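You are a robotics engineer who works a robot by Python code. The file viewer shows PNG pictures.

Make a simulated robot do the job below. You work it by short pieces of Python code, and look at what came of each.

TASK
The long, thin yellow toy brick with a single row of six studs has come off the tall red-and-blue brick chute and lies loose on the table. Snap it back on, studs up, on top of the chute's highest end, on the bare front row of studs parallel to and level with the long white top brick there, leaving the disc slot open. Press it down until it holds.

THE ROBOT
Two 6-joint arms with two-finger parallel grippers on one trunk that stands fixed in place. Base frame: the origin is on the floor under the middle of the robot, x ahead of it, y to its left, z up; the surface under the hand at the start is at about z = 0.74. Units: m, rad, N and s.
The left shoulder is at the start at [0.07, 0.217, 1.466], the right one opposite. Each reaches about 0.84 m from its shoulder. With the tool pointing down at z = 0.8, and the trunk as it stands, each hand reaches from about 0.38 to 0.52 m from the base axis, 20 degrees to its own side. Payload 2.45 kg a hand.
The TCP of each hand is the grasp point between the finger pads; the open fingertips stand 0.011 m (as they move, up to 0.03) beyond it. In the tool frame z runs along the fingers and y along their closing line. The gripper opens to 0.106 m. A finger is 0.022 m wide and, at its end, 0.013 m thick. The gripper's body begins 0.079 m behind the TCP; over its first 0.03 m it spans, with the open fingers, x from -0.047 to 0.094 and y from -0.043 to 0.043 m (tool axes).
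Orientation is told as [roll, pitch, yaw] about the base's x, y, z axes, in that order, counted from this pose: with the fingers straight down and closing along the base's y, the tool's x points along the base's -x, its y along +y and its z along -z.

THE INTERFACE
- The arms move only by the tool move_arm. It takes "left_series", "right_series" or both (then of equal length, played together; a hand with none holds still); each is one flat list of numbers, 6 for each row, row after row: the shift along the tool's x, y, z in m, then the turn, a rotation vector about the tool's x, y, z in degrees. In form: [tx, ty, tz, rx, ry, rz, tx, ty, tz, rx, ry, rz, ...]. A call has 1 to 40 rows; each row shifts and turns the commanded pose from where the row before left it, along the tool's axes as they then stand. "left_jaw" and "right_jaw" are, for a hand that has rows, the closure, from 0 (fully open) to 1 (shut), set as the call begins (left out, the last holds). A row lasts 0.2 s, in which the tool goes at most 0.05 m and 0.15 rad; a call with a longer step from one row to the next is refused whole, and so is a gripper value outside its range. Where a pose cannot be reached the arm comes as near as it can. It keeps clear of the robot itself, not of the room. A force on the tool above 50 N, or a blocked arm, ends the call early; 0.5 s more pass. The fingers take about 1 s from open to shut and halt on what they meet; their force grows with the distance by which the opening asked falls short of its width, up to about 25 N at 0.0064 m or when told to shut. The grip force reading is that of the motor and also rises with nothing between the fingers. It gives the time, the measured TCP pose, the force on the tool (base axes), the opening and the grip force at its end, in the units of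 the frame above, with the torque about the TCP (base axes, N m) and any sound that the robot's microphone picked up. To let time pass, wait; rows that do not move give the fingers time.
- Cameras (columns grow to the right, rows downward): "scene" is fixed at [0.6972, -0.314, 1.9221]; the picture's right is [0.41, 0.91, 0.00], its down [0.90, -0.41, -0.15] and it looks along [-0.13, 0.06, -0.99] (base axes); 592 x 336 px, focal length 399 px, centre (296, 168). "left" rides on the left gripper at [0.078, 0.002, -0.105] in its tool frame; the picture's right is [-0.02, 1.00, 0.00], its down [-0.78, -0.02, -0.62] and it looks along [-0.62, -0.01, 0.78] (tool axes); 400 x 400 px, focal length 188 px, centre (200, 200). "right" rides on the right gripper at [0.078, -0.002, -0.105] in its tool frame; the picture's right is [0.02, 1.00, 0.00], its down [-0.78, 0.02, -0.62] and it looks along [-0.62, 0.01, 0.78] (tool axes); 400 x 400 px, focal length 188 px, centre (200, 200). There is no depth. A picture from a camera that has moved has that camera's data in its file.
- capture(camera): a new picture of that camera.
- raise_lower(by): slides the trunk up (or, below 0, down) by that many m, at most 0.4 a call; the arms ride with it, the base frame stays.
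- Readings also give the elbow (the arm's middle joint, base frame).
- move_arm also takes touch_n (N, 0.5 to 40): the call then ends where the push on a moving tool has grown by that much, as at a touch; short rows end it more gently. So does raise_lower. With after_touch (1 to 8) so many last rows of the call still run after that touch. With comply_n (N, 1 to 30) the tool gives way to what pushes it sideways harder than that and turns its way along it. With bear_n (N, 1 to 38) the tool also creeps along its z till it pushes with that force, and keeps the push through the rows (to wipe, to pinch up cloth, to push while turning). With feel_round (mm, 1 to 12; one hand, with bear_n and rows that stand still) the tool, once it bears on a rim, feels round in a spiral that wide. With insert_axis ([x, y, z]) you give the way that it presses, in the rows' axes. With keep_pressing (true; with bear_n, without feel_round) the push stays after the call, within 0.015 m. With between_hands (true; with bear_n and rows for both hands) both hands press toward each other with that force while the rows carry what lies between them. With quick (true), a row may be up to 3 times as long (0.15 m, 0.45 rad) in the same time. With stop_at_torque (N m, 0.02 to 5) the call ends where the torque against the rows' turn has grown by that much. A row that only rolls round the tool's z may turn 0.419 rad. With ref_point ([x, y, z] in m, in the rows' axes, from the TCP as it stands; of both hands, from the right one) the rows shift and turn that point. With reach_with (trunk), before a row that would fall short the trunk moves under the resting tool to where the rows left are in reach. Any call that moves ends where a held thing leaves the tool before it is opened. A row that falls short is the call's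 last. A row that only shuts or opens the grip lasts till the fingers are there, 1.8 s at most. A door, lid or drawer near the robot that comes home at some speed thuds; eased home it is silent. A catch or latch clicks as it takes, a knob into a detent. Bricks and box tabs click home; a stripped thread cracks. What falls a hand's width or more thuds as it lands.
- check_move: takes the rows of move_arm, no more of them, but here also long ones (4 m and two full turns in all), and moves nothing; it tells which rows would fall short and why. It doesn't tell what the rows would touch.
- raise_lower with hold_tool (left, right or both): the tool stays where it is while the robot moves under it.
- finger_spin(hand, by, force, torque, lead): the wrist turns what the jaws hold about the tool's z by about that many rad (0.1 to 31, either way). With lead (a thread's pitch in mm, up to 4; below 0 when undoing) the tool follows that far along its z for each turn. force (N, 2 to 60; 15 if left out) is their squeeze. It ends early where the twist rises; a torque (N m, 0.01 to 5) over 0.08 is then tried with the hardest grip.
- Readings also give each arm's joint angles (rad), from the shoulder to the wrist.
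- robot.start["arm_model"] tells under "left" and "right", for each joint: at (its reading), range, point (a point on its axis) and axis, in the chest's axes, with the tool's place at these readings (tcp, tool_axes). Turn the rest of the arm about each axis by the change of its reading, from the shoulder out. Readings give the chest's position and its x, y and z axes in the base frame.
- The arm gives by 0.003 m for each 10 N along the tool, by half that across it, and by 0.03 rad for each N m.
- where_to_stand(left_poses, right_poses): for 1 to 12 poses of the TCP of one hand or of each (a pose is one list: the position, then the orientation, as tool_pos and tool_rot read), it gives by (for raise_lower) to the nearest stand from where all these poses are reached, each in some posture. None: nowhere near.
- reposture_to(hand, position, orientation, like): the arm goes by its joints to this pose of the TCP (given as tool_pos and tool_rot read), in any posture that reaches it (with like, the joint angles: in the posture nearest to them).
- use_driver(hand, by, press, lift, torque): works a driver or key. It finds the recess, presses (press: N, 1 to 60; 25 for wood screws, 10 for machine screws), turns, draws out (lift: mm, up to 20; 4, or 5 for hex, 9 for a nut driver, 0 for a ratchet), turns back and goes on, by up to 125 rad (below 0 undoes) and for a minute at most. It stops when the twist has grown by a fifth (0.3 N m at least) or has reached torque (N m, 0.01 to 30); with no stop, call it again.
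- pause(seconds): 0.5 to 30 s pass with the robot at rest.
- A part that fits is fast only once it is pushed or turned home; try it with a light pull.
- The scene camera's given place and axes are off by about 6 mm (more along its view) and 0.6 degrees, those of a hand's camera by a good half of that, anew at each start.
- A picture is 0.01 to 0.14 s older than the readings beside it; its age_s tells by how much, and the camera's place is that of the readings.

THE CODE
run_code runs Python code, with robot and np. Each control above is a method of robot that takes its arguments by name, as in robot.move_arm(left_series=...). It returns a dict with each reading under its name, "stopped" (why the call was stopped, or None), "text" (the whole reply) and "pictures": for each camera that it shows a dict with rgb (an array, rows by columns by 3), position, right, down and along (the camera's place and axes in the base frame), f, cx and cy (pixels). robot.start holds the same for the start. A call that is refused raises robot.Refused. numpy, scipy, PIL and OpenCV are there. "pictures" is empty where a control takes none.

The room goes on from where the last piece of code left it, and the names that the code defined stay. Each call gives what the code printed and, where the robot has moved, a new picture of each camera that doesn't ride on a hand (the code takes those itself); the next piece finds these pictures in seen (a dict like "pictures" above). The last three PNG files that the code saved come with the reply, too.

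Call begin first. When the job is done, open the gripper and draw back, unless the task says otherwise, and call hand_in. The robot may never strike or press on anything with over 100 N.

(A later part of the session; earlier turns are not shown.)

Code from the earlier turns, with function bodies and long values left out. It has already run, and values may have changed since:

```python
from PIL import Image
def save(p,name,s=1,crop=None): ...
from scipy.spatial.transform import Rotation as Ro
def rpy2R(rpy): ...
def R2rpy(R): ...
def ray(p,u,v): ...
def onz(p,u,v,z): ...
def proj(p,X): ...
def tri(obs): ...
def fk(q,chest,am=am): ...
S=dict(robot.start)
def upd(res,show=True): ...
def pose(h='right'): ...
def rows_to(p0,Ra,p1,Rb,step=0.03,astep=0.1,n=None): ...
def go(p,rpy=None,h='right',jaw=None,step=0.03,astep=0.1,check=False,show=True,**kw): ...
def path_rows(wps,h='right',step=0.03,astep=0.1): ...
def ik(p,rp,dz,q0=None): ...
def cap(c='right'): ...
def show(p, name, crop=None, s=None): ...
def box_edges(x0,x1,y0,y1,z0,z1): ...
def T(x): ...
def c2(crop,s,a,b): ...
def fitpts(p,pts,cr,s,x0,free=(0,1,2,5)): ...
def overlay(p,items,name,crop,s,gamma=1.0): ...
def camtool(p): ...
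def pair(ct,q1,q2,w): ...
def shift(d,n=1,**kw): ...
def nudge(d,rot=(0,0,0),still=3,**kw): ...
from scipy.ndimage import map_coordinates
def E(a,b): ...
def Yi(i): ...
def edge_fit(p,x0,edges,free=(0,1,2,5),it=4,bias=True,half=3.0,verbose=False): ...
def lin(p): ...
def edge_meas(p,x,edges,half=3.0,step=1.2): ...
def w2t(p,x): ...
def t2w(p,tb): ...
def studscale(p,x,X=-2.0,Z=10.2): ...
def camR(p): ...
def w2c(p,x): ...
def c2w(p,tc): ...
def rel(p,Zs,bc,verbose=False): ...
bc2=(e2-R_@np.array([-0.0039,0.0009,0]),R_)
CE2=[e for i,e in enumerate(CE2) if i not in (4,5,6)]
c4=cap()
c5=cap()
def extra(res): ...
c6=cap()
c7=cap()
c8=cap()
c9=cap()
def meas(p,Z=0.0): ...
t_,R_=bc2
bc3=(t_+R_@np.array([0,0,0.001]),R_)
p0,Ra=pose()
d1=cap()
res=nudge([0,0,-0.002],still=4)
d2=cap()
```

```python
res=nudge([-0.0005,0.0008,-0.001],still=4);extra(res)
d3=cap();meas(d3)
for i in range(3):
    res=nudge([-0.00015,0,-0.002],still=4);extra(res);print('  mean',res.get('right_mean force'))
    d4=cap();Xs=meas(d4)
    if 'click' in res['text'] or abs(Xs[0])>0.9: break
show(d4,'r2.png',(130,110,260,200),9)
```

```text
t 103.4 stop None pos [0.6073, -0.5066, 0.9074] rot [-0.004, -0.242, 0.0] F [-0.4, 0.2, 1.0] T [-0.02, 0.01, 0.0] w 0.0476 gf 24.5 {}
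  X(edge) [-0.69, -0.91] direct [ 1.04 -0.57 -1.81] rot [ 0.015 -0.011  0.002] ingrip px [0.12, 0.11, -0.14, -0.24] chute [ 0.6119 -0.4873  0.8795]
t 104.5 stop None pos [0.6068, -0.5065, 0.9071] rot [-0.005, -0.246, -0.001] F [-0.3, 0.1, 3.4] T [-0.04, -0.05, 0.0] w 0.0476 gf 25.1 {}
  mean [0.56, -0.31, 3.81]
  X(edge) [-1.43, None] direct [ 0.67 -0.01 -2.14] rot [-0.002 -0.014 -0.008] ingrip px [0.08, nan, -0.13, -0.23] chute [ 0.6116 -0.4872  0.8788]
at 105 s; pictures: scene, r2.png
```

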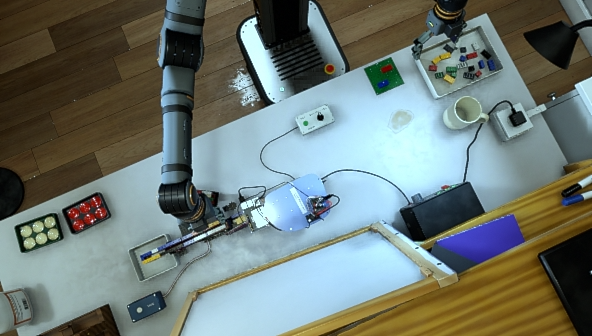

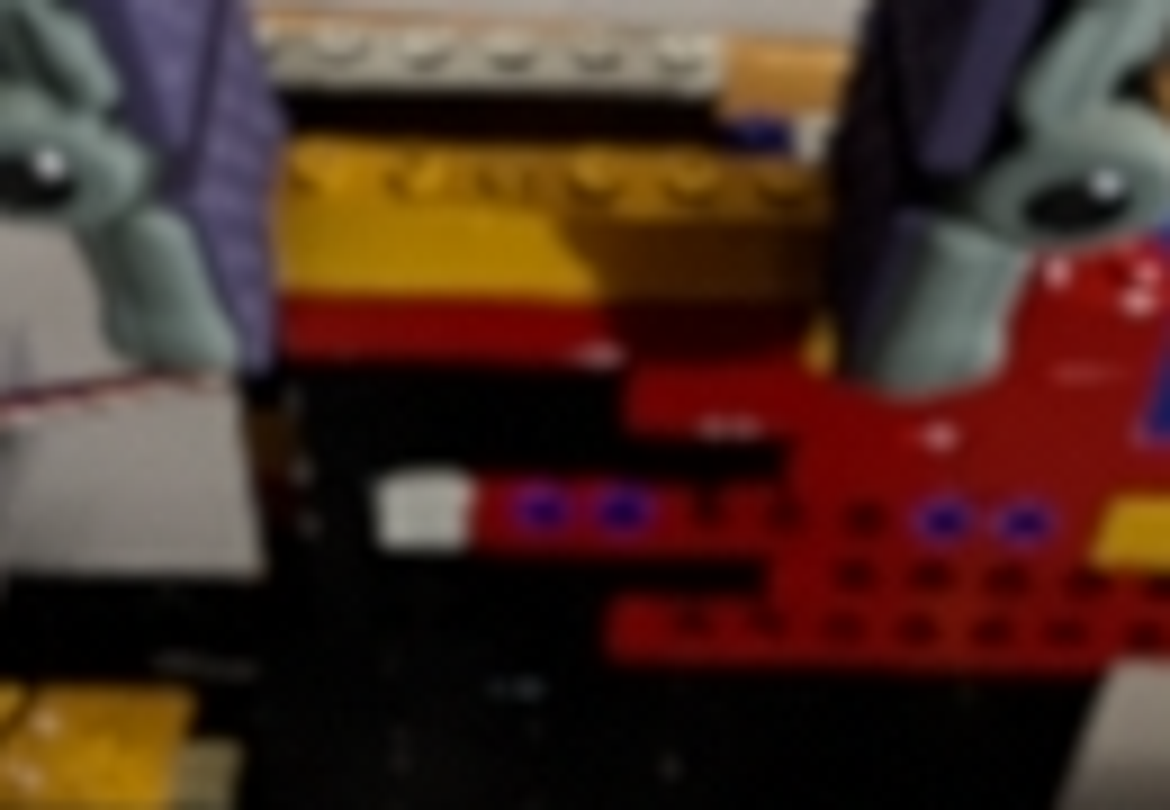

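```python
X=-1.43
for i in range(8):
    dx=float(np.clip(-0.35*(X+0.3),-0.4,0.4))-0.1
    res=nudge([dx/1000,0,-0.002],still=4);extra(res);print('  dx',round(dx,2),'mean',res.get('right_mean force'))
    d5=cap();Xs=meas(d5);X=Xs[0]
    F=res['right_mean force']
    if 'click' in res['text'] or abs(X)>1.6 or F[2]>22 or np.hypot(F[0],F[1])>3: break
show(d5,'r2.png',(130,110,260,200),9)
```

```text
t 105.6 stop None pos [0.6068, -0.5047, 0.9071] rot [-0.004, -0.248, -0.001] F [-0.9, -0.7, 6.2] T [-0.05, -0.1, 0.0] w 0.0476 gf 24.1 {}
  dx 0.3 mean [0.21, -0.99, 7.04]
  X(edge) [-1.47, -1.64] direct [ 0.6   0.44 -2.1 ] rot [-0.001 -0.015 -0.005] ingrip px [0.09, 0.16, -0.11, -0.26] chute [ 0.6118 -0.4879  0.8792]
t 106.7 stop None pos [0.607, -0.5058, 0.906] rot [-0.004, -0.25, -0.001] F [-0.6, -0.9, 11.5] T [-0.07, -0.09, -0.01] w 0.0476 gf 24.8 {}
  dx 0.3 mean [-1.03, 0.11, 10.57]
  X(edge) [-0.65, -0.72] direct [ 1.59 -0.04 -2.44] rot [ 0.009 -0.018 -0.   ] ingrip px [-0.07, -0.15, -0.12, -0.24] chute [ 0.6123 -0.4872  0.8779]
t 107.8 stop None pos [0.6071, -0.5057, 0.9059] rot [-0.009, -0.255, 0.002] F [-1.4, -0.9, 13.9] T [-0.07, -0.15, 0.03] w 0.0476 gf 24.5 {}
  dx 0.02 mean [-0.46, -0.34, 13.74]
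  X(edge) [-0.57, None] direct [ 1.69  0.36 -2.45] rot [ 0.001 -0.022 -0.004] ingrip px [-0.11, nan, -0.11, -0.25] chute [ 0.6116 -0.4881  0.8783]
t 108.9 stop None pos [0.6071, -0.5055, 0.9058] rot [-0.009, -0.256, 0.002] F [-0.5, -1.3, 17.5] T [-0.05, -0.13, 0.01] w 0.0476 gf 25.1 {}
  dx -0.01 mean [-0.55, -0.5, 16.67]
  X(edge) [-0.53, -0.05] direct [ 1.81  0.64 -2.55] rot [-0.002 -0.025 -0.007] ingrip px [-0.16, -0.69, -0.01, -0.28] chute [ 0.6113 -0.4857  0.8783]
t 110.0 stop None pos [0.6072, -0.5057, 0.9056] rot [-0.007, -0.256, 0.004] F [-1.7, 1.1, 19.2] T [0.03, -0.15, 0.04] w 0.0476 gf 25.0 {}
  dx -0.02 mean [-1.43, 0.94, 19.01]
  X(edge) [-0.34, None] direct [ 1.81  0.37 -2.59] rot [ 0.004 -0.025 -0.001] ingrip px [-0.37, nan, -0.15, -0.44] chute [ 0.6117 -0.4875  0.8785]
t 111.1 stop None pos [0.6084, -0.5056, 0.9071] rot [-0.009, -0.26, 0.003] F [0.0, -0.3, 20.9] T [-0.02, -0.2, 0.03] w 0.0476 gf 24.3 {}
  dx -0.09 mean [-0.39, 0.19, 20.43]
  X(edge) [-0.22, None] direct [ 1.83  0.04 -2.83] rot [ 0.009 -0.026  0.003] ingrip px [-0.68, nan, -0.25, -0.54] chute [ 0.6112 -0.4868  0.878 ]
t 112.5 stop None pos [0.6084, -0.5055, 0.907] rot [-0.014, -0.26, 0.004] F [-3.4, 0.0, 25.1] T [-0.09, -0.1, -0.01] w 0.0476 gf 24.7 {}
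  dx -0.13 mean [-2.55, 0.88, 25.56]
  X(edge) [-0.41, None] direct [ 1.46  0.34 -2.7 ] rot [ 0.001 -0.026  0.002] ingrip px [-0.79, nan, -0.19, -0.65] chute [ 0.612  -0.4867  0.8777]
at 113 s; pictures: scene, r2.png
```

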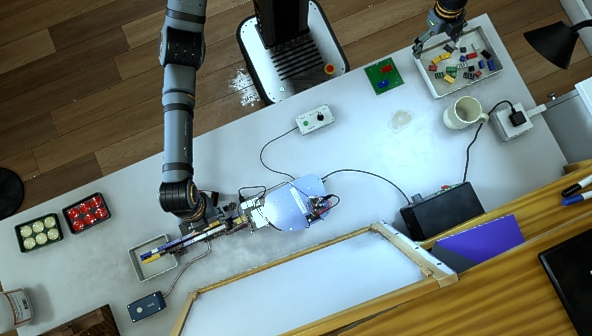

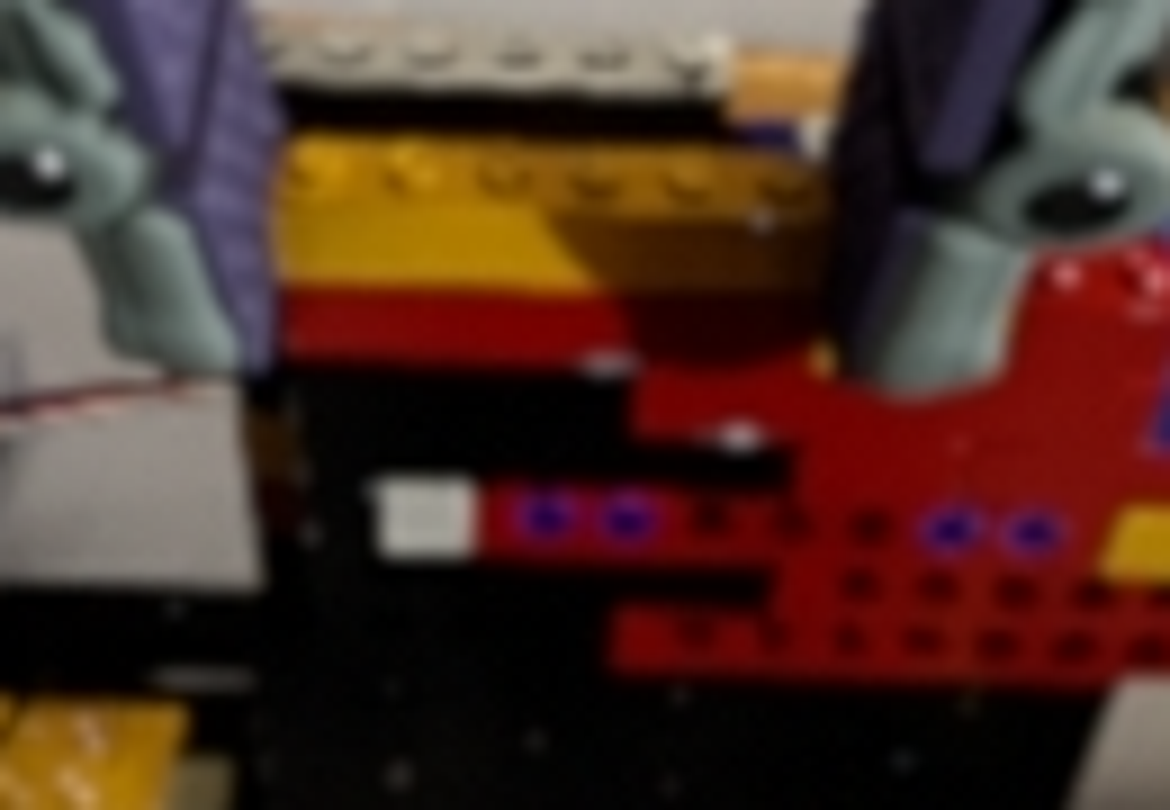

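```python
print(S['text'])
p0,Ra=pose()
res=upd(robot.move_arm(right_series=rows_to(p0,Ra,p0+np.array([0,0,0.013]),Ra,n=8)+[0.]*24));extra(res);print(res.get('right_mean force'))
e1=cap();meas(e1)
for i in range(6):
    res=nudge([0,0,0.0012],still=4);extra(res);F=res['right_mean force'];print('  mean',F)
    e2=cap();meas(e2)
    if F[2]<-1.5 or res['right_tool_pos'][2]>0.9095: break
show(e2,'r2.png',(130,110,260,200),9)
a=np.asarray(c7['rgb']).astype(float)/255
Image.fromarray((a**.7*255).astype('uint8')).crop((160,152,235,190)).rotate(180).resize((75*16,38*16),Image.BICUBIC).save('r.png')
```

```text
taken
t 118.8 stop None pos [0.6085, -0.5053, 0.9074] rot [-0.008, -0.249, -0.001] F [1.2, -0.5, 5.1] T [-0.08, -0.05, 0.0] w 0.0476 gf 24.5 {}
[-0.02, 0.09, 5.91]
  X(edge) [-0.81, None] direct [ 1.49  0.81 -2.7 ] rot [-0.001 -0.016 -0.006] ingrip px [-0.28, nan, -0.36, -0.67] chute [ 0.6112 -0.4874  0.8788]
t 119.9 stop None pos [0.6084, -0.5053, 0.9075] rot [-0.008, -0.247, -0.001] F [0.7, -0.3, 4.1] T [-0.1, -0.04, 0.03] w 0.0476 gf 25.0 {}
  mean [0.48, 0.09, 4.49]
  X(edge) [-1.0, None] direct [ 1.07  1.24 -2.44] rot [-0.005 -0.014 -0.009] ingrip px [-0.26, nan, -0.3, -0.69] chute [ 0.6113 -0.4877  0.8788]
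t 121.0 stop None pos [0.6086, -0.5056, 0.9076] rot [-0.005, -0.245, -0.001] F [0.2, -0.2, 4.1] T [-0.07, -0.04, 0.01] w 0.0476 gf 24.9 {}
  mean [0.14, 0.37, 3.06]
  X(edge) [-0.68, -0.41] direct [ 1.6   0.35 -2.65] rot [ 0.006 -0.012 -0.003] ingrip px [-0.21, -0.59, -0.35, -0.66] chute [ 0.6119 -0.487   0.8795]
t 122.1 stop None pos [0.6077, -0.5062, 0.9069] rot [-0.003, -0.243, -0.001] F [0.0, 0.3, 1.4] T [0.01, 0.0, -0.02] w 0.0476 gf 24.6 {}
  mean [0.25, -0.04, 0.59]
  X(edge) [-0.85, -0.74] direct [ 0.91  0.44 -2.2 ] rot [ 0.002 -0.009 -0.007] ingrip px [-0.24, -0.49, -0.38, -0.66] chute [ 0.6129 -0.4871  0.8793]
t 123.2 stop None pos [0.6075, -0.5051, 0.9077] rot [-0.003, -0.243, -0.001] F [-0.2, 0.1, -0.2] T [-0.03, 0.01, -0.01] w 0.0476 gf 24.8 {}
  mean [-0.21, -0.05, 0.19]
  X(edge) [0.18, 0.48] direct [ 0.8   1.09 -1.1 ] rot [-0.004 -0.01  -0.01 ] ingrip px [-0.38, -0.76, -0.4, -0.66] chute [ 0.6122 -0.4891  0.8796]
t 124.3 stop None pos [0.6069, -0.5062, 0.9101] rot [-0.003, -0.243, -0.001] F [-0.1, 0.0, -0.5] T [-0.03, 0.0, -0.01] w 0.0476 gf 24.9 {}
  mean [-0.25, -0.19, 0.05]
  X(edge) [2.92, 3.06] direct [1.64 1.04 0.94] rot [-0.003 -0.009 -0.009] ingrip px [-0.35, -0.59, -0.44, -0.62] chute [ 0.6119 -0.4872  0.8779]
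at 124 s; pictures: scene, r2.png, r.png
```

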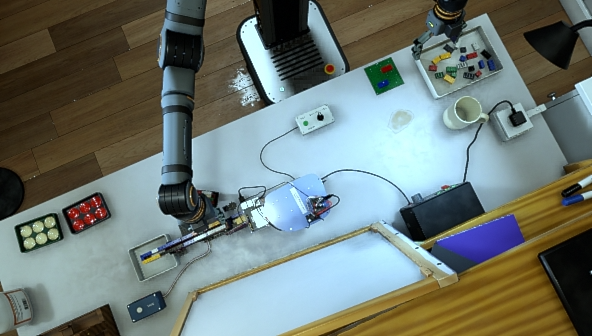

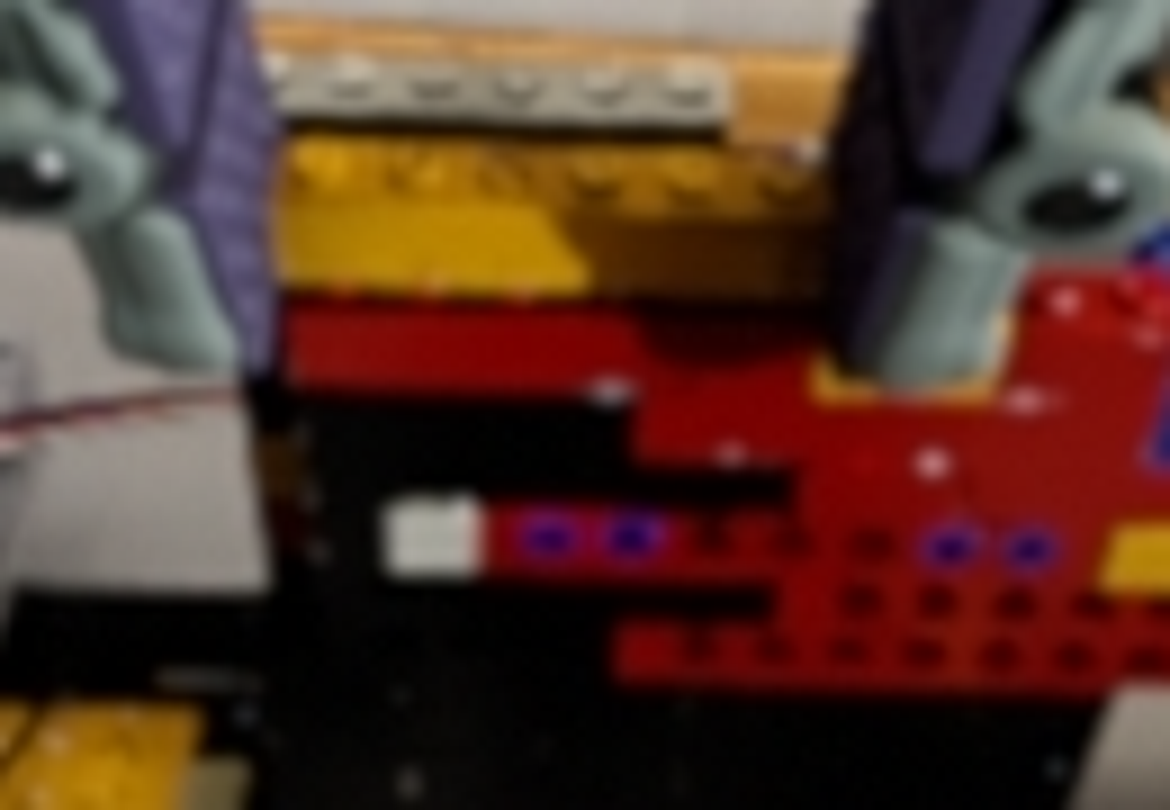

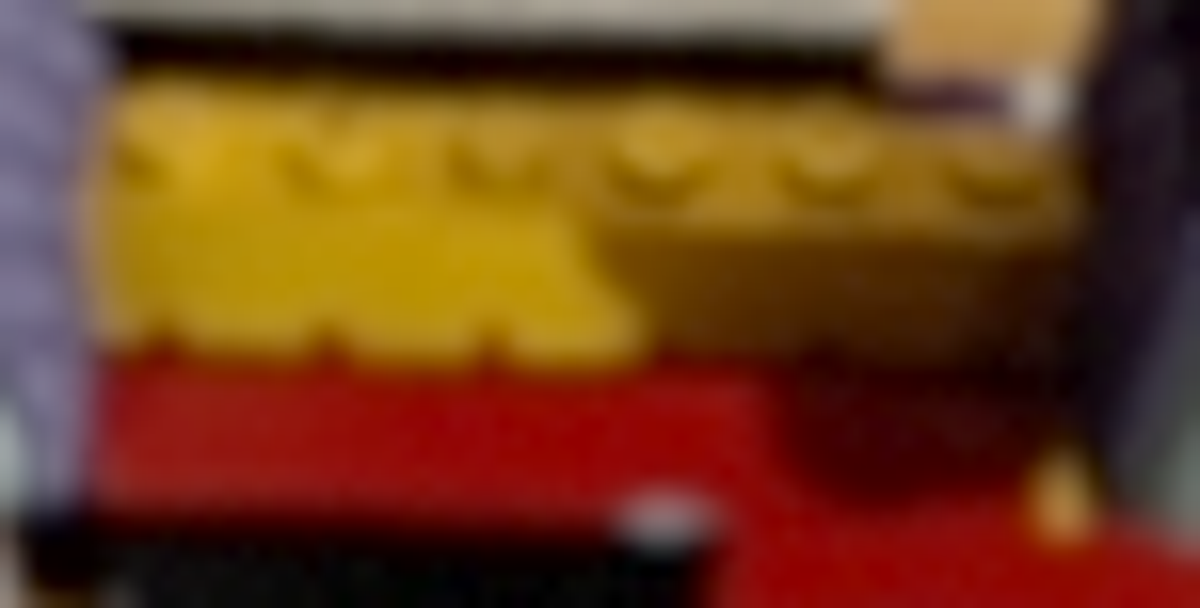

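```python
def gedge(p):
    xw=c2w(p,bc3);t,Rr=T(xw);G=lin(p)[:,:,1];out=[]
    for y in np.arange(22,-1,-1.0):
        zs=np.linspace(4,-4,33);uv=proj(p,np.array([t+Rr@np.array([-3.9,y,z])/1000 for z in zs]))-.5
        g=map_coordinates(G,[uv[:,1],uv[:,0]],order=1);g=(g-g[-3:].mean())/(g[:3].mean()-g[-3:].mean())
        out.append(4-g.mean()*8.25+.125)
    return np.round(out,1)
np.set_printoptions(linewidth=200)
for nm,p in (('c9',c9),('d1',d1),('d2',d2),('c7',c7),('d5',d5),('e1',e1),('e2',e2)): print(nm,gedge(p))
ims=[]
for p in (d1,d2,c7,d5,e1,e2):
    a=np.asarray(p['rgb']).astype(float)/255
    ims.append(np.array(Image.fromarray((a**.8*255).astype('uint8')).crop((160,152,235,190)).rotate(180).resize((75*9,38*9),Image.NEAREST)))
Image.fromarray(np.vstack([np.hstack(ims[i:i+2]) for i in (0,2,4)])).save('r.png')
```

```text
c9 [-0.1 -0.1 -0.2 -0.2 -0.3 -0.3 -0.3 -0.4 -0.4 -0.3 -0.1 -0.2 -0.1 -0.1 -0.1 -0.   0.   0.1  0.1  0.1  0.1  0.1  0. ]
d1 [-0.1 -0.3 -0.4 -0.5 -0.4 -0.2 -0.2 -0.3 -0.3 -0.2 -0.2 -0.2 -0.1 -0.1 -0.   0.   0.1  0.1  0.1  0.1  0.1  0.1  0.1]
d2 [-0.2 -0.3 -0.4 -0.2 -0.3 -0.2 -0.1 -0.2 -0.3 -0.2 -0.2 -0.1 -0.1 -0.  -0.   0.   0.   0.   0.   0.1  0.1  0.1  0. ]
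c7 [1.  1.7 1.8 1.2 0.9 0.9 0.8 0.8 1.  1.6 1.9 1.3 0.8 0.6 0.6 0.6 0.6 1.3 1.8 1.2 0.6 0.3 0.4]
d5 [0.8 0.7 0.8 0.9 0.9 0.9 0.9 0.9 0.9 1.  1.1 1.1 1.1 1.1 1.2 1.2 1.2 1.2 1.2 1.1 1.1 0.8 0.8]
e1 [0.5 0.5 0.6 0.6 0.6 0.8 0.7 0.7 0.6 0.5 0.5 0.5 0.6 0.5 0.5 0.5 0.5 0.4 0.4 0.4 0.4 0.3 0.2]
e2 [0.6 0.6 0.7 0.6 0.6 0.7 0.8 0.7 0.6 0.5 0.6 0.5 0.1 0.2 0.4 0.4 0.3 0.3 0.2 0.2 0.1 0.2 0.4]
at 124 s; pictures: r.png
```

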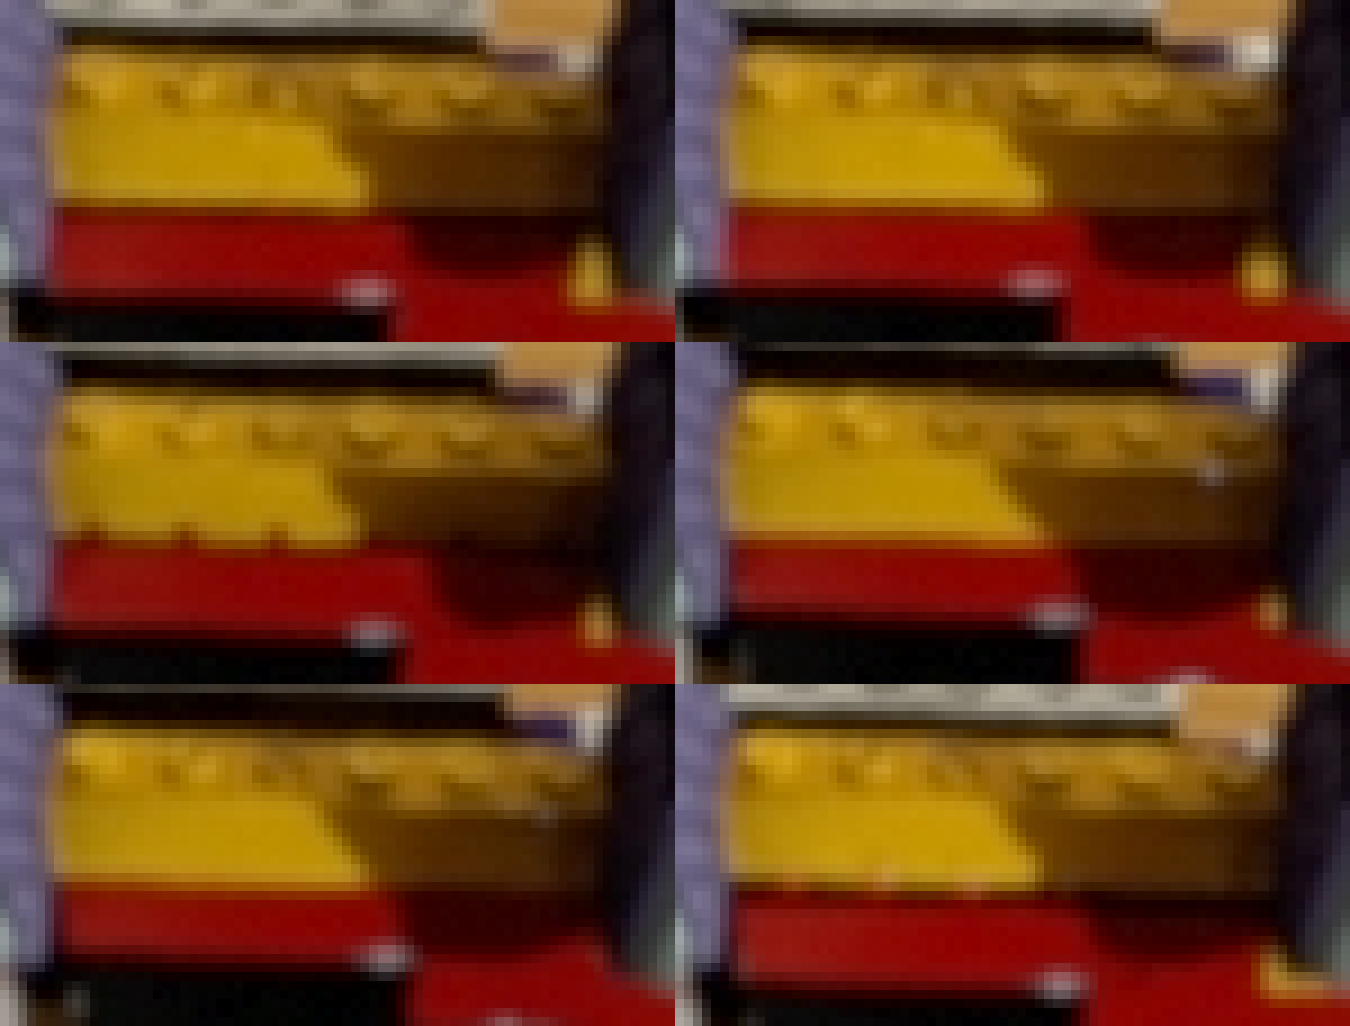

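```python
def meas2(p):
    xc=edge_fit(p,[0.612,-0.488,0.878,0,0.012,-0.003],CE2,free=(0,1,2,5))[0]
    t,Rr=T(xc);tb_,Rb=T(c2w(p,bc3));return (Rr.T@(tb_-t)-[0,-0.02,0])*1000
res=nudge([0,-0.0008,-0.003],still=4)
for i in range(5):
    f1=cap();Xs=meas(f1);dd=meas2(f1);F=S['right_mean force'] if 'right_mean force' in S else None;print('  ',np.round(dd,2),F)
    if F[2]>0.8 and abs(Xs[0]+0.5)<0.45 and abs(dd[1])<0.45: break
    dz=-0.0007 if F[2]<1.5 else 0
    dx=0 if F[2]<0.6 else np.clip(-0.8*(Xs[0]+0.5),-0.6,0.6)/1000
    res=nudge([dx,np.clip(-0.7*dd[1],-0.6,0.6)/1000,dz],still=4)
show(f1,'r2.png',(130,110,260,200),9)
```

```text
t 125.4 stop None pos [0.6074, -0.5047, 0.9061] rot [-0.003, -0.243, -0.001] F [-0.7, -0.1, 0.3] T [0.0, -0.05, 0.02] w 0.0476 gf 24.6 {}
  X(edge) [-0.16, None] direct [ 1.35  0.82 -1.85] rot [ 0.001 -0.01  -0.008] ingrip px [-0.21, nan, -0.32, -0.66] chute [ 0.611  -0.4873  0.8781]
   [ 1.38  0.83 -1.89] [-0.01, 0.04, 0.2]
t 126.5 stop None pos [0.608, -0.5065, 0.9064] rot [-0.005, -0.245, -0.001] F [0.1, 0.5, 2.9] T [-0.06, -0.02, -0.03] w 0.0476 gf 24.7 {}
  X(edge) [-0.67, None] direct [ 1.44 -0.45 -2.47] rot [ 0.002 -0.01  -0.005] ingrip px [-0.17, nan, -0.3, -0.63] chute [ 0.6125 -0.4876  0.8801]
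   [ 1.51 -0.38 -2.56] [0.06, 0.56, 1.96]
at 127 s; pictures: scene, r2.png
```

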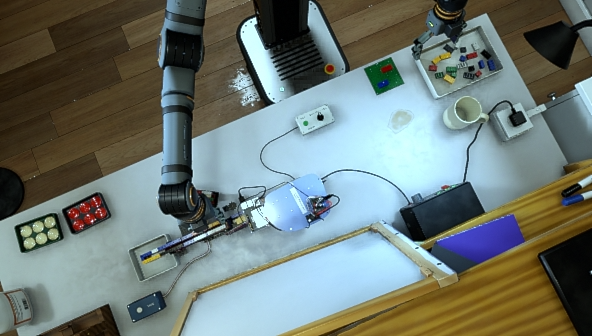

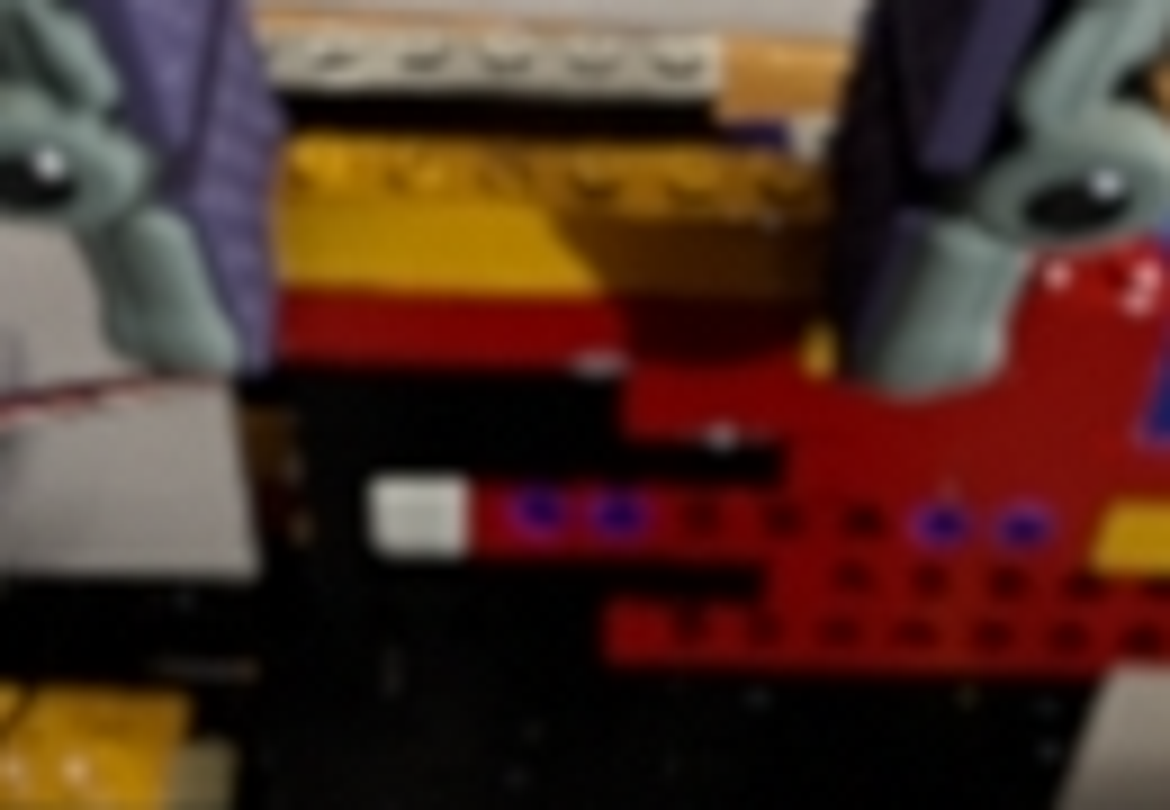

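```python
res=upd(robot.move_arm(right_series=[0.]*6*6,right_jaw=0.5));extra(res)
g1=cap();meas(g1);show(g1,'r.png',(130,110,260,200),9)
res=upd(robot.move_arm(right_series=[0.]*6*3,right_jaw=0.42));extra(res)
p0,Ra=pose()
res=upd(robot.move_arm(right_series=rows_to(p0,Ra,p0+np.array([-0.002,0,0.028]),Ra,n=8)+[0.]*18));extra(res)
g2=cap();show(g2,'r2.png',(130,100,260,190),9)
```

```text
t 128.1 stop None pos [0.608, -0.5064, 0.906] rot [-0.003, -0.243, -0.001] F [-0.1, 0.6, 0.0] T [-0.02, 0.0, -0.01] w 0.0529 gf 0.1 {}
  X(edge) [-0.62, None] direct [ 1.23  0.11 -2.84] rot [-0.006 -0.009 -0.011] ingrip px [-0.73, nan, -0.76, -0.97] chute [ 0.6126 -0.488   0.8802]
t 129.3 stop None pos [0.6075, -0.5061, 0.9058] rot [-0.003, -0.239, -0.002] F [0.2, -0.4, 0.1] T [0.0, 0.03, -0.02] w 0.0616 gf 0.1 {}
t 131.6 stop None pos [0.6033, -0.5079, 0.9339] rot [-0.003, -0.241, -0.002] F [1.1, -0.8, 1.1] T [0.02, 0.0, -0.01] w 0.0616 gf 0.1 {}
at 132 s; pictures: scene, r.png, r2.png
```

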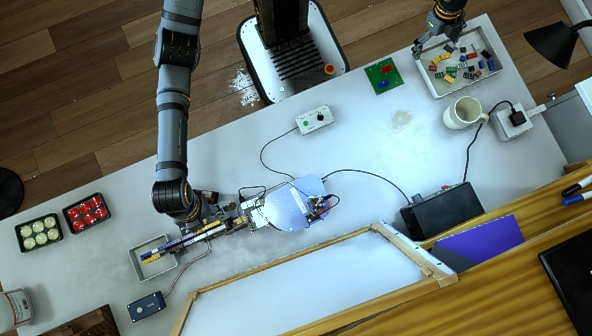

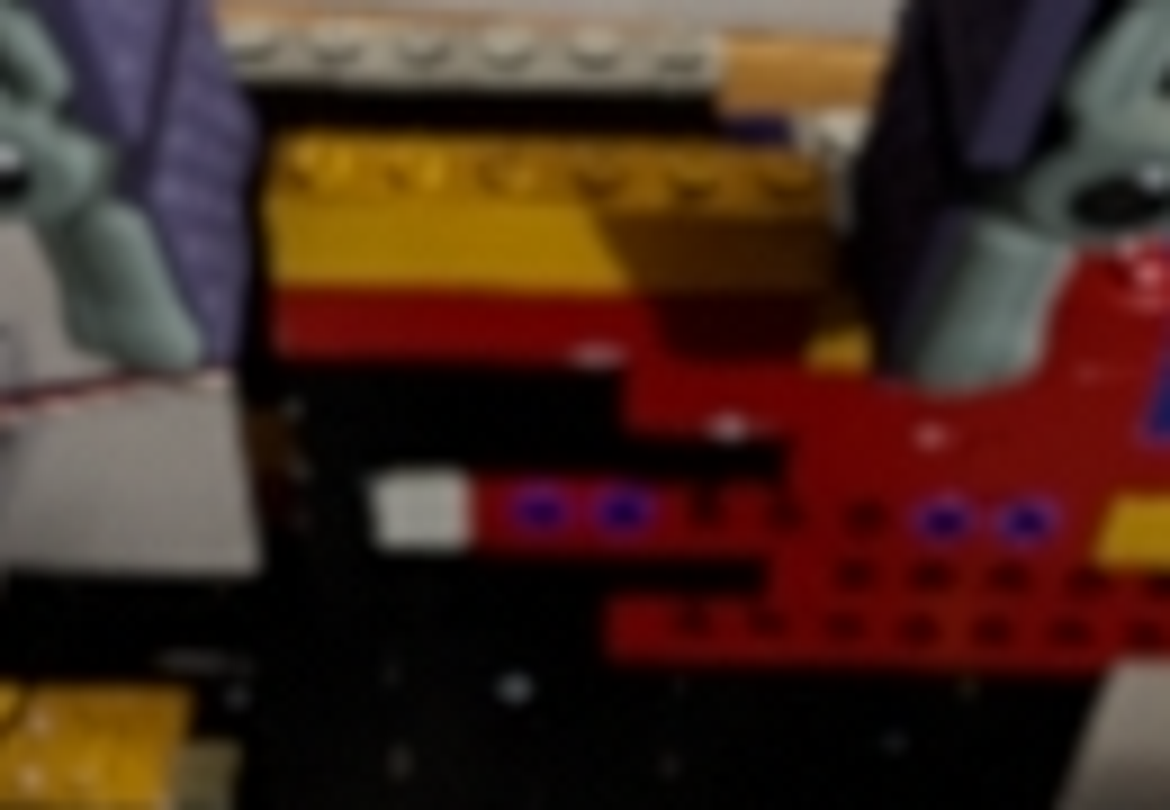

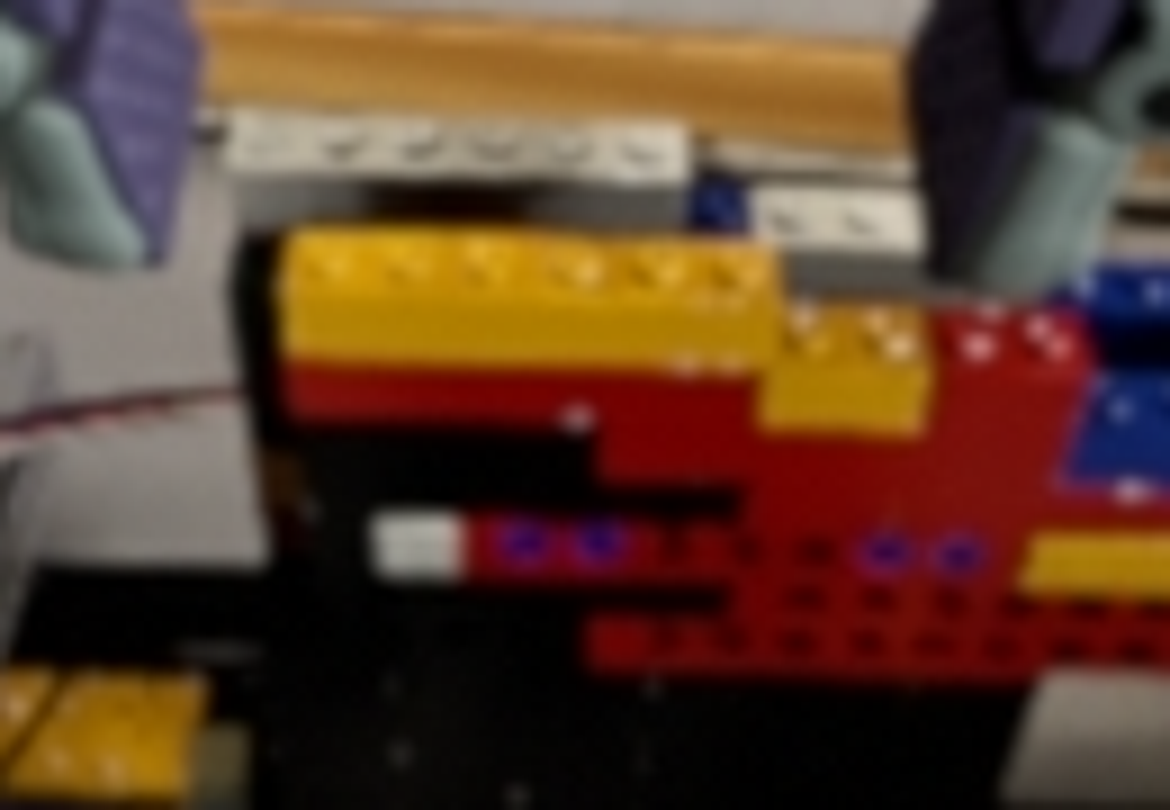

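```python
RQ=rpy2R([0,-0.33,0])
go([0.606,-0.5065,0.948],RQ,step=0.005,astep=0.03)
res=upd(robot.move_arm(right_series=[0.]*6*5,right_jaw=1.0));extra(res)
go([0.613,-0.5065,0.929],RQ,step=0.003,touch_n=3)
upd(robot.pause(seconds=0.8))
h1=cap();show(h1,'r.png',(130,110,260,200),9);show(h1,'r2.png',s=2.5)
```

```text
t 132.8 stop None pos [0.6076, -0.5054, 0.9481] rot [0.004, -0.33, -0.004] F [-0.3, 0.9, 0.0] T [-0.02, -0.03, -0.01] w 0.0616 gf 0.0 {}
t 134.6 stop None pos [0.6073, -0.5053, 0.9476] rot [0.003, -0.334, 0.002] F [0.2, -0.1, 0.0] T [-0.01, -0.01, -0.04] w 0.0002 gf 20.4 {}
t 136.6 stop None pos [0.6141, -0.5068, 0.9297] rot [0.001, -0.329, -0.004] F [-0.8, 0.0, 0.4] T [0.02, -0.01, -0.01] w 0.0002 gf 20.5 {}
t 137.4 stop None pos [0.6142, -0.5069, 0.9297] rot [0.003, -0.329, -0.002] F [-0.1, -0.8, 0.0] T [0.0, -0.02, 0.0] w 0.0002 gf 21.0 {}
at 137 s; pictures: scene, r.png, r2.png
```

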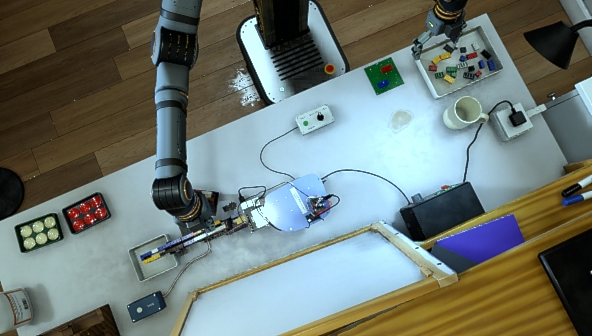

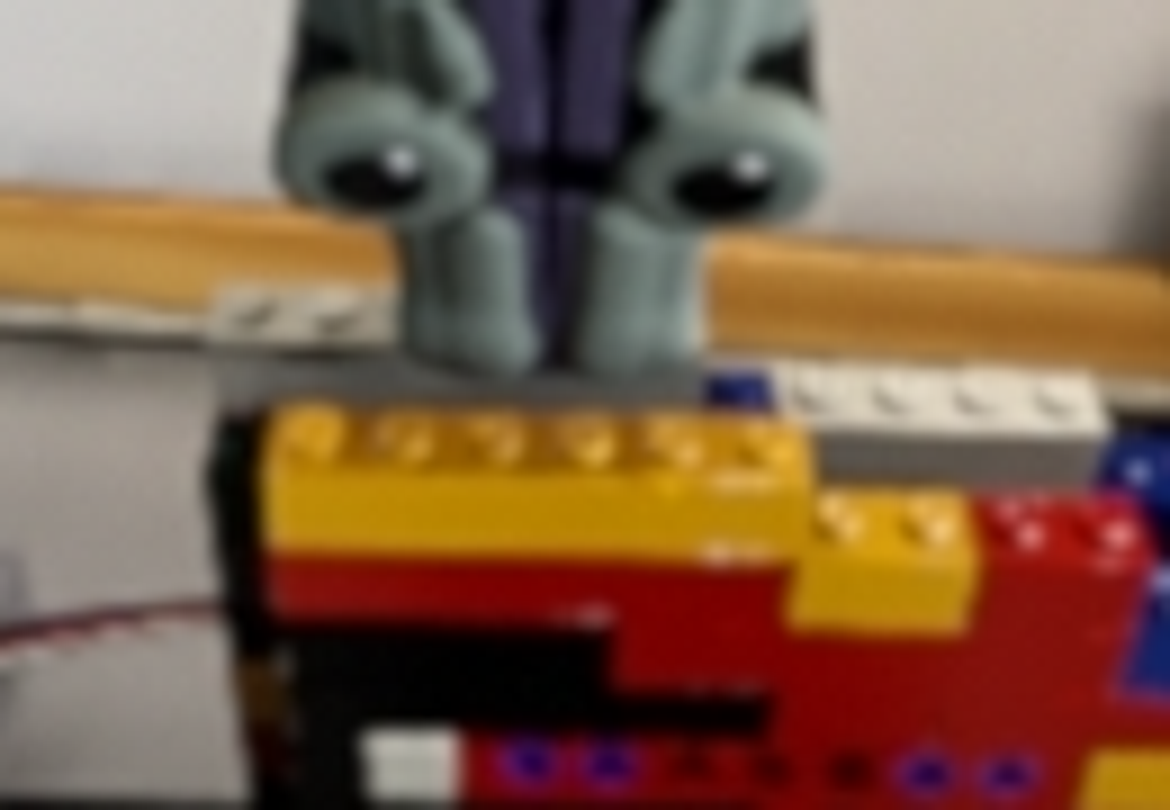

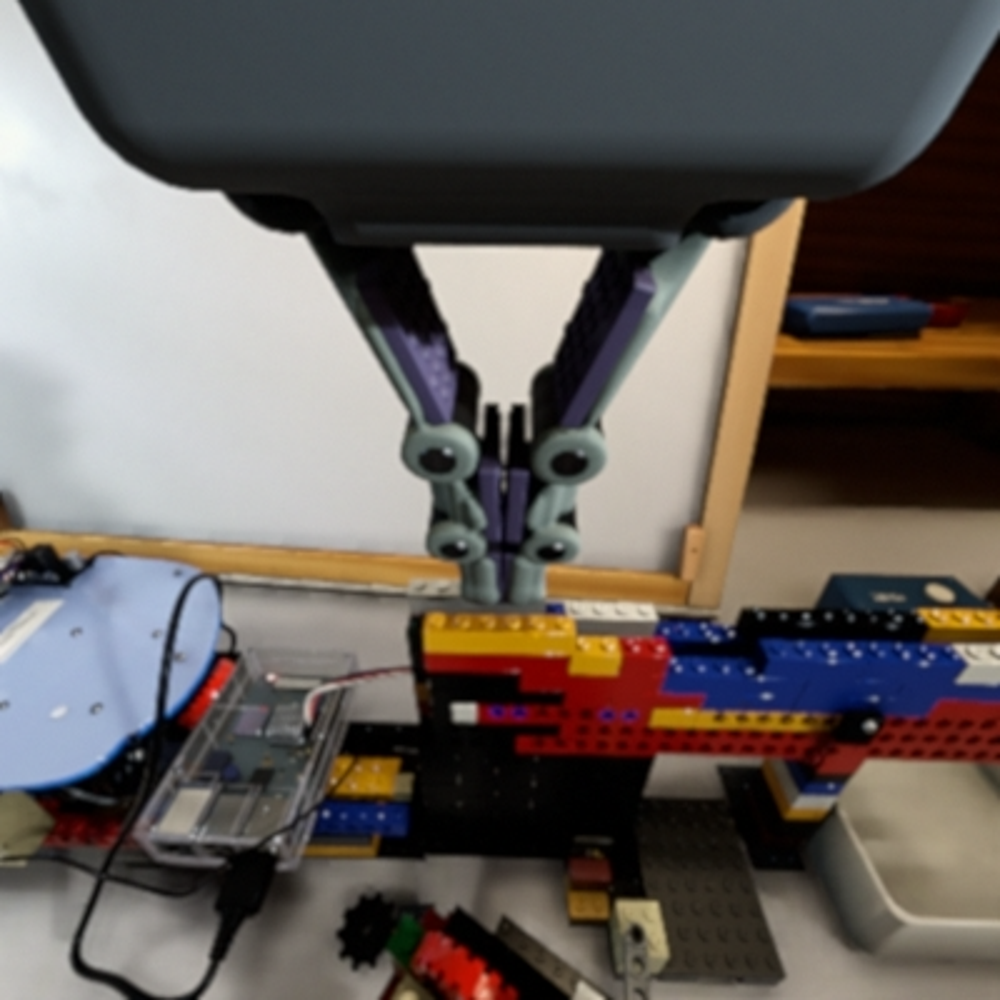

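```python
crh=(130,110,260,200)
def meas3(p,tip=(552,372),Zs=(9.6,11.3)):
    xc=edge_fit(p,[0.612,-0.488,0.878,0,0.012,-0.003],CE2,free=(0,1,2,3,5))[0]
    t,Rr=T(xc);o=Rr.T@(p['position']-t)
    def hit(uv,Z):
        d=Rr.T@ray(p,*uv)[1];return (o+d*(Z/1000-o[2])/d[2])*1000
    m=edge_meas(p,xc,[E((-3.9,1,0),(-3.9,-18,0)),E((-3.9,-22,0),(-3.9,-41,0))],2.5)
    Xs=[round(float(np.median([hit(a[2],0)[0]+3.9 for a in m if a[0]==k] or [np.nan])),2) for k in (0,1)]
    m=edge_meas(p,xc,[E((-3.9,3.9,2),(-3.9,3.9,8))],2.5)
    yl=np.median([hit(a[2],a[1][2]*1000)[1]-3.9 for a in m] or [np.nan])
    print('  brick X(edge)',Xs,'Y left end',round(yl,2),'tip',[np.round(hit(c2(crh,9,*tip),Z)-[0,-20,0],1).tolist() for Z in Zs],'chute',xc[:3])
    return Xs,hit(c2(crh,9,*tip),Zs[0])-[0,-20,0]
meas3(g2);meas3(h1,Zs=(19.6,))
for i in range(12):
    res=nudge([0,0,-0.002 if i<3 else -0.001],still=3);extra(res)
    if res['right_mean force'][2]>1.0: break
h2=cap();meas3(h2);show(h2,'r.png',crh,9)
```

```text
brick X(edge) [-0.83, -0.73] Y left end -0.18 tip [[-2.6, -2.3, 9.6], [-4.0, -2.3, 11.3]] chute [ 0.6126 -0.4875  0.8779]
  brick X(edge) [-0.81, -0.88] Y left end 0.05 tip [[-1.9, -1.1, 19.6]] chute [ 0.6116 -0.4878  0.8786]
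t 138.3 stop None pos [0.6145, -0.507, 0.9273] rot [0.003, -0.329, -0.002] F [-0.5, -0.4, -0.7] T [0.05, 0.01, -0.02] w 0.0002 gf 20.4 {}
t 139.2 stop None pos [0.6134, -0.5071, 0.9256] rot [0.003, -0.329, -0.002] F [0.5, 0.5, 0.3] T [-0.03, 0.0, -0.02] w 0.0002 gf 20.6 {}
t 140.1 stop None pos [0.6137, -0.5068, 0.9223] rot [0.001, -0.329, -0.002] F [0.0, -0.1, -0.2] T [0.04, -0.01, -0.01] w 0.0002 gf 20.2 {}
t 141.0 stop None pos [0.6136, -0.5067, 0.9222] rot [0.003, -0.329, -0.002] F [0.4, -0.4, 0.2] T [0.0, 0.01, -0.01] w 0.0002 gf 20.7 {}
t 141.9 stop None pos [0.6136, -0.5067, 0.9223] rot [0.003, -0.329, -0.002] F [-0.2, 0.3, -0.6] T [-0.01, -0.02, 0.01] w 0.0002 gf 20.8 {}
t 142.8 stop None pos [0.6148, -0.5079, 0.9217] rot [0.003, -0.329, -0.002] F [-0.1, -0.4, 0.0] T [-0.04, 0.0, 0.0] w 0.0002 gf 20.8 {}
t 143.7 stop None pos [0.6148, -0.5069, 0.9207] rot [0.003, -0.329, -0.002] F [0.7, 0.0, 0.3] T [0.02, -0.01, -0.02] w 0.0002 gf 20.2 {}
t 144.6 stop None pos [0.6145, -0.508, 0.9186] rot [0.001, -0.329, -0.002] F [-0.4, 0.9, 2.1] T [-0.04, -0.02, -0.02] w 0.0002 gf 19.4 {}
t 145.5 stop None pos [0.6146, -0.5082, 0.9183] rot [0.001, -0.329, -0.002] F [-0.6, 0.4, 1.5] T [-0.01, 0.03, -0.02] w 0.0002 gf 18.6 {}
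  brick X(edge) [-0.12, -0.66] Y left end -0.27 tip [[-2.6, -1.6, 9.6], [-4.3, -1.5, 11.3]] chute [ 0.6104 -0.4883  0.8787]
at 146 s; pictures: scene, r.png
```

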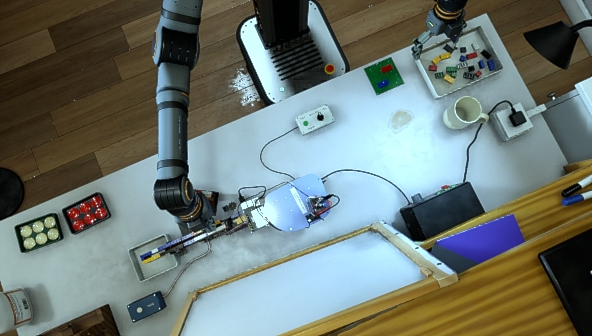

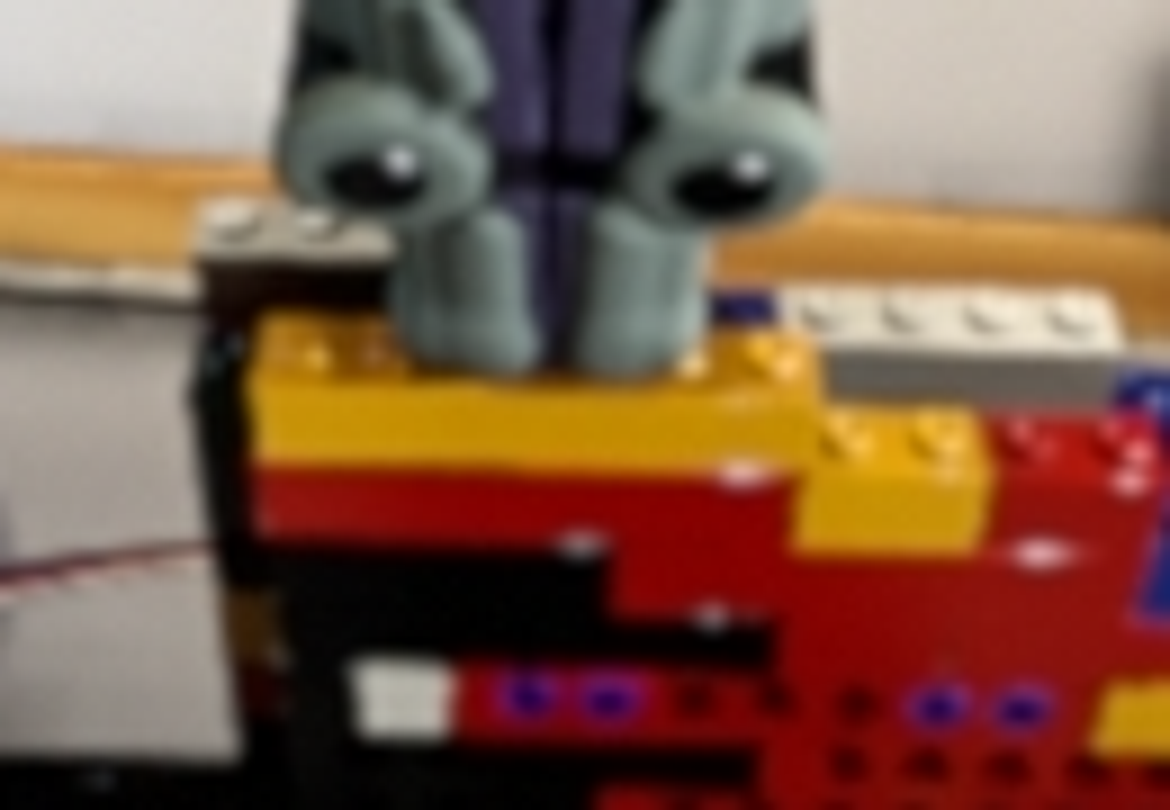

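```python
nudge([0,0,0.005],still=2)
nudge([0.0019,0.001,0],still=3)
for i in range(8):
    res=nudge([0,0,-0.003 if i<1 else -0.001],still=3);extra(res)
    if res['right_mean force'][2]>1.0: break
h3=cap();meas3(h3);show(h3,'r.png',crh,9)
```

```text
t 146.2 stop None pos [0.6138, -0.5083, 0.9223] rot [0.003, -0.329, -0.004] F [-0.3, 0.1, 0.1] T [0.02, 0.01, 0.0] w 0.0002 gf 21.0 {}
t 147.1 stop None pos [0.6165, -0.5063, 0.9222] rot [0.003, -0.329, -0.004] F [-0.2, 0.0, -0.5] T [-0.02, 0.01, -0.01] w 0.0002 gf 21.0 {}
t 148.0 stop None pos [0.616, -0.505, 0.9178] rot [0.001, -0.329, -0.002] F [0.3, 0.0, -0.1] T [0.0, 0.02, 0.07] w 0.0002 gf 19.0 {}
t 148.9 stop None pos [0.616, -0.5049, 0.9178] rot [0.003, -0.329, -0.002] F [1.0, 0.4, 0.8] T [-0.01, 0.03, 0.02] w 0.0002 gf 19.3 {}
t 149.8 stop None pos [0.6152, -0.5071, 0.9192] rot [0.001, -0.329, -0.002] F [0.5, -1.2, 0.9] T [-0.01, 0.01, 0.01] w 0.0002 gf 19.6 {}
t 150.7 stop None pos [0.6153, -0.5073, 0.9189] rot [0.001, -0.329, -0.002] F [0.0, 0.3, 3.0] T [0.01, 0.01, -0.04] w 0.0002 gf 19.5 {}
  brick X(edge) [-0.59, -0.81] Y left end -0.32 tip [[-1.9, -0.0, 9.6], [-3.7, -0.0, 11.3]] chute [ 0.6114 -0.4865  0.8777]
at 151 s; pictures: scene, r.png
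```

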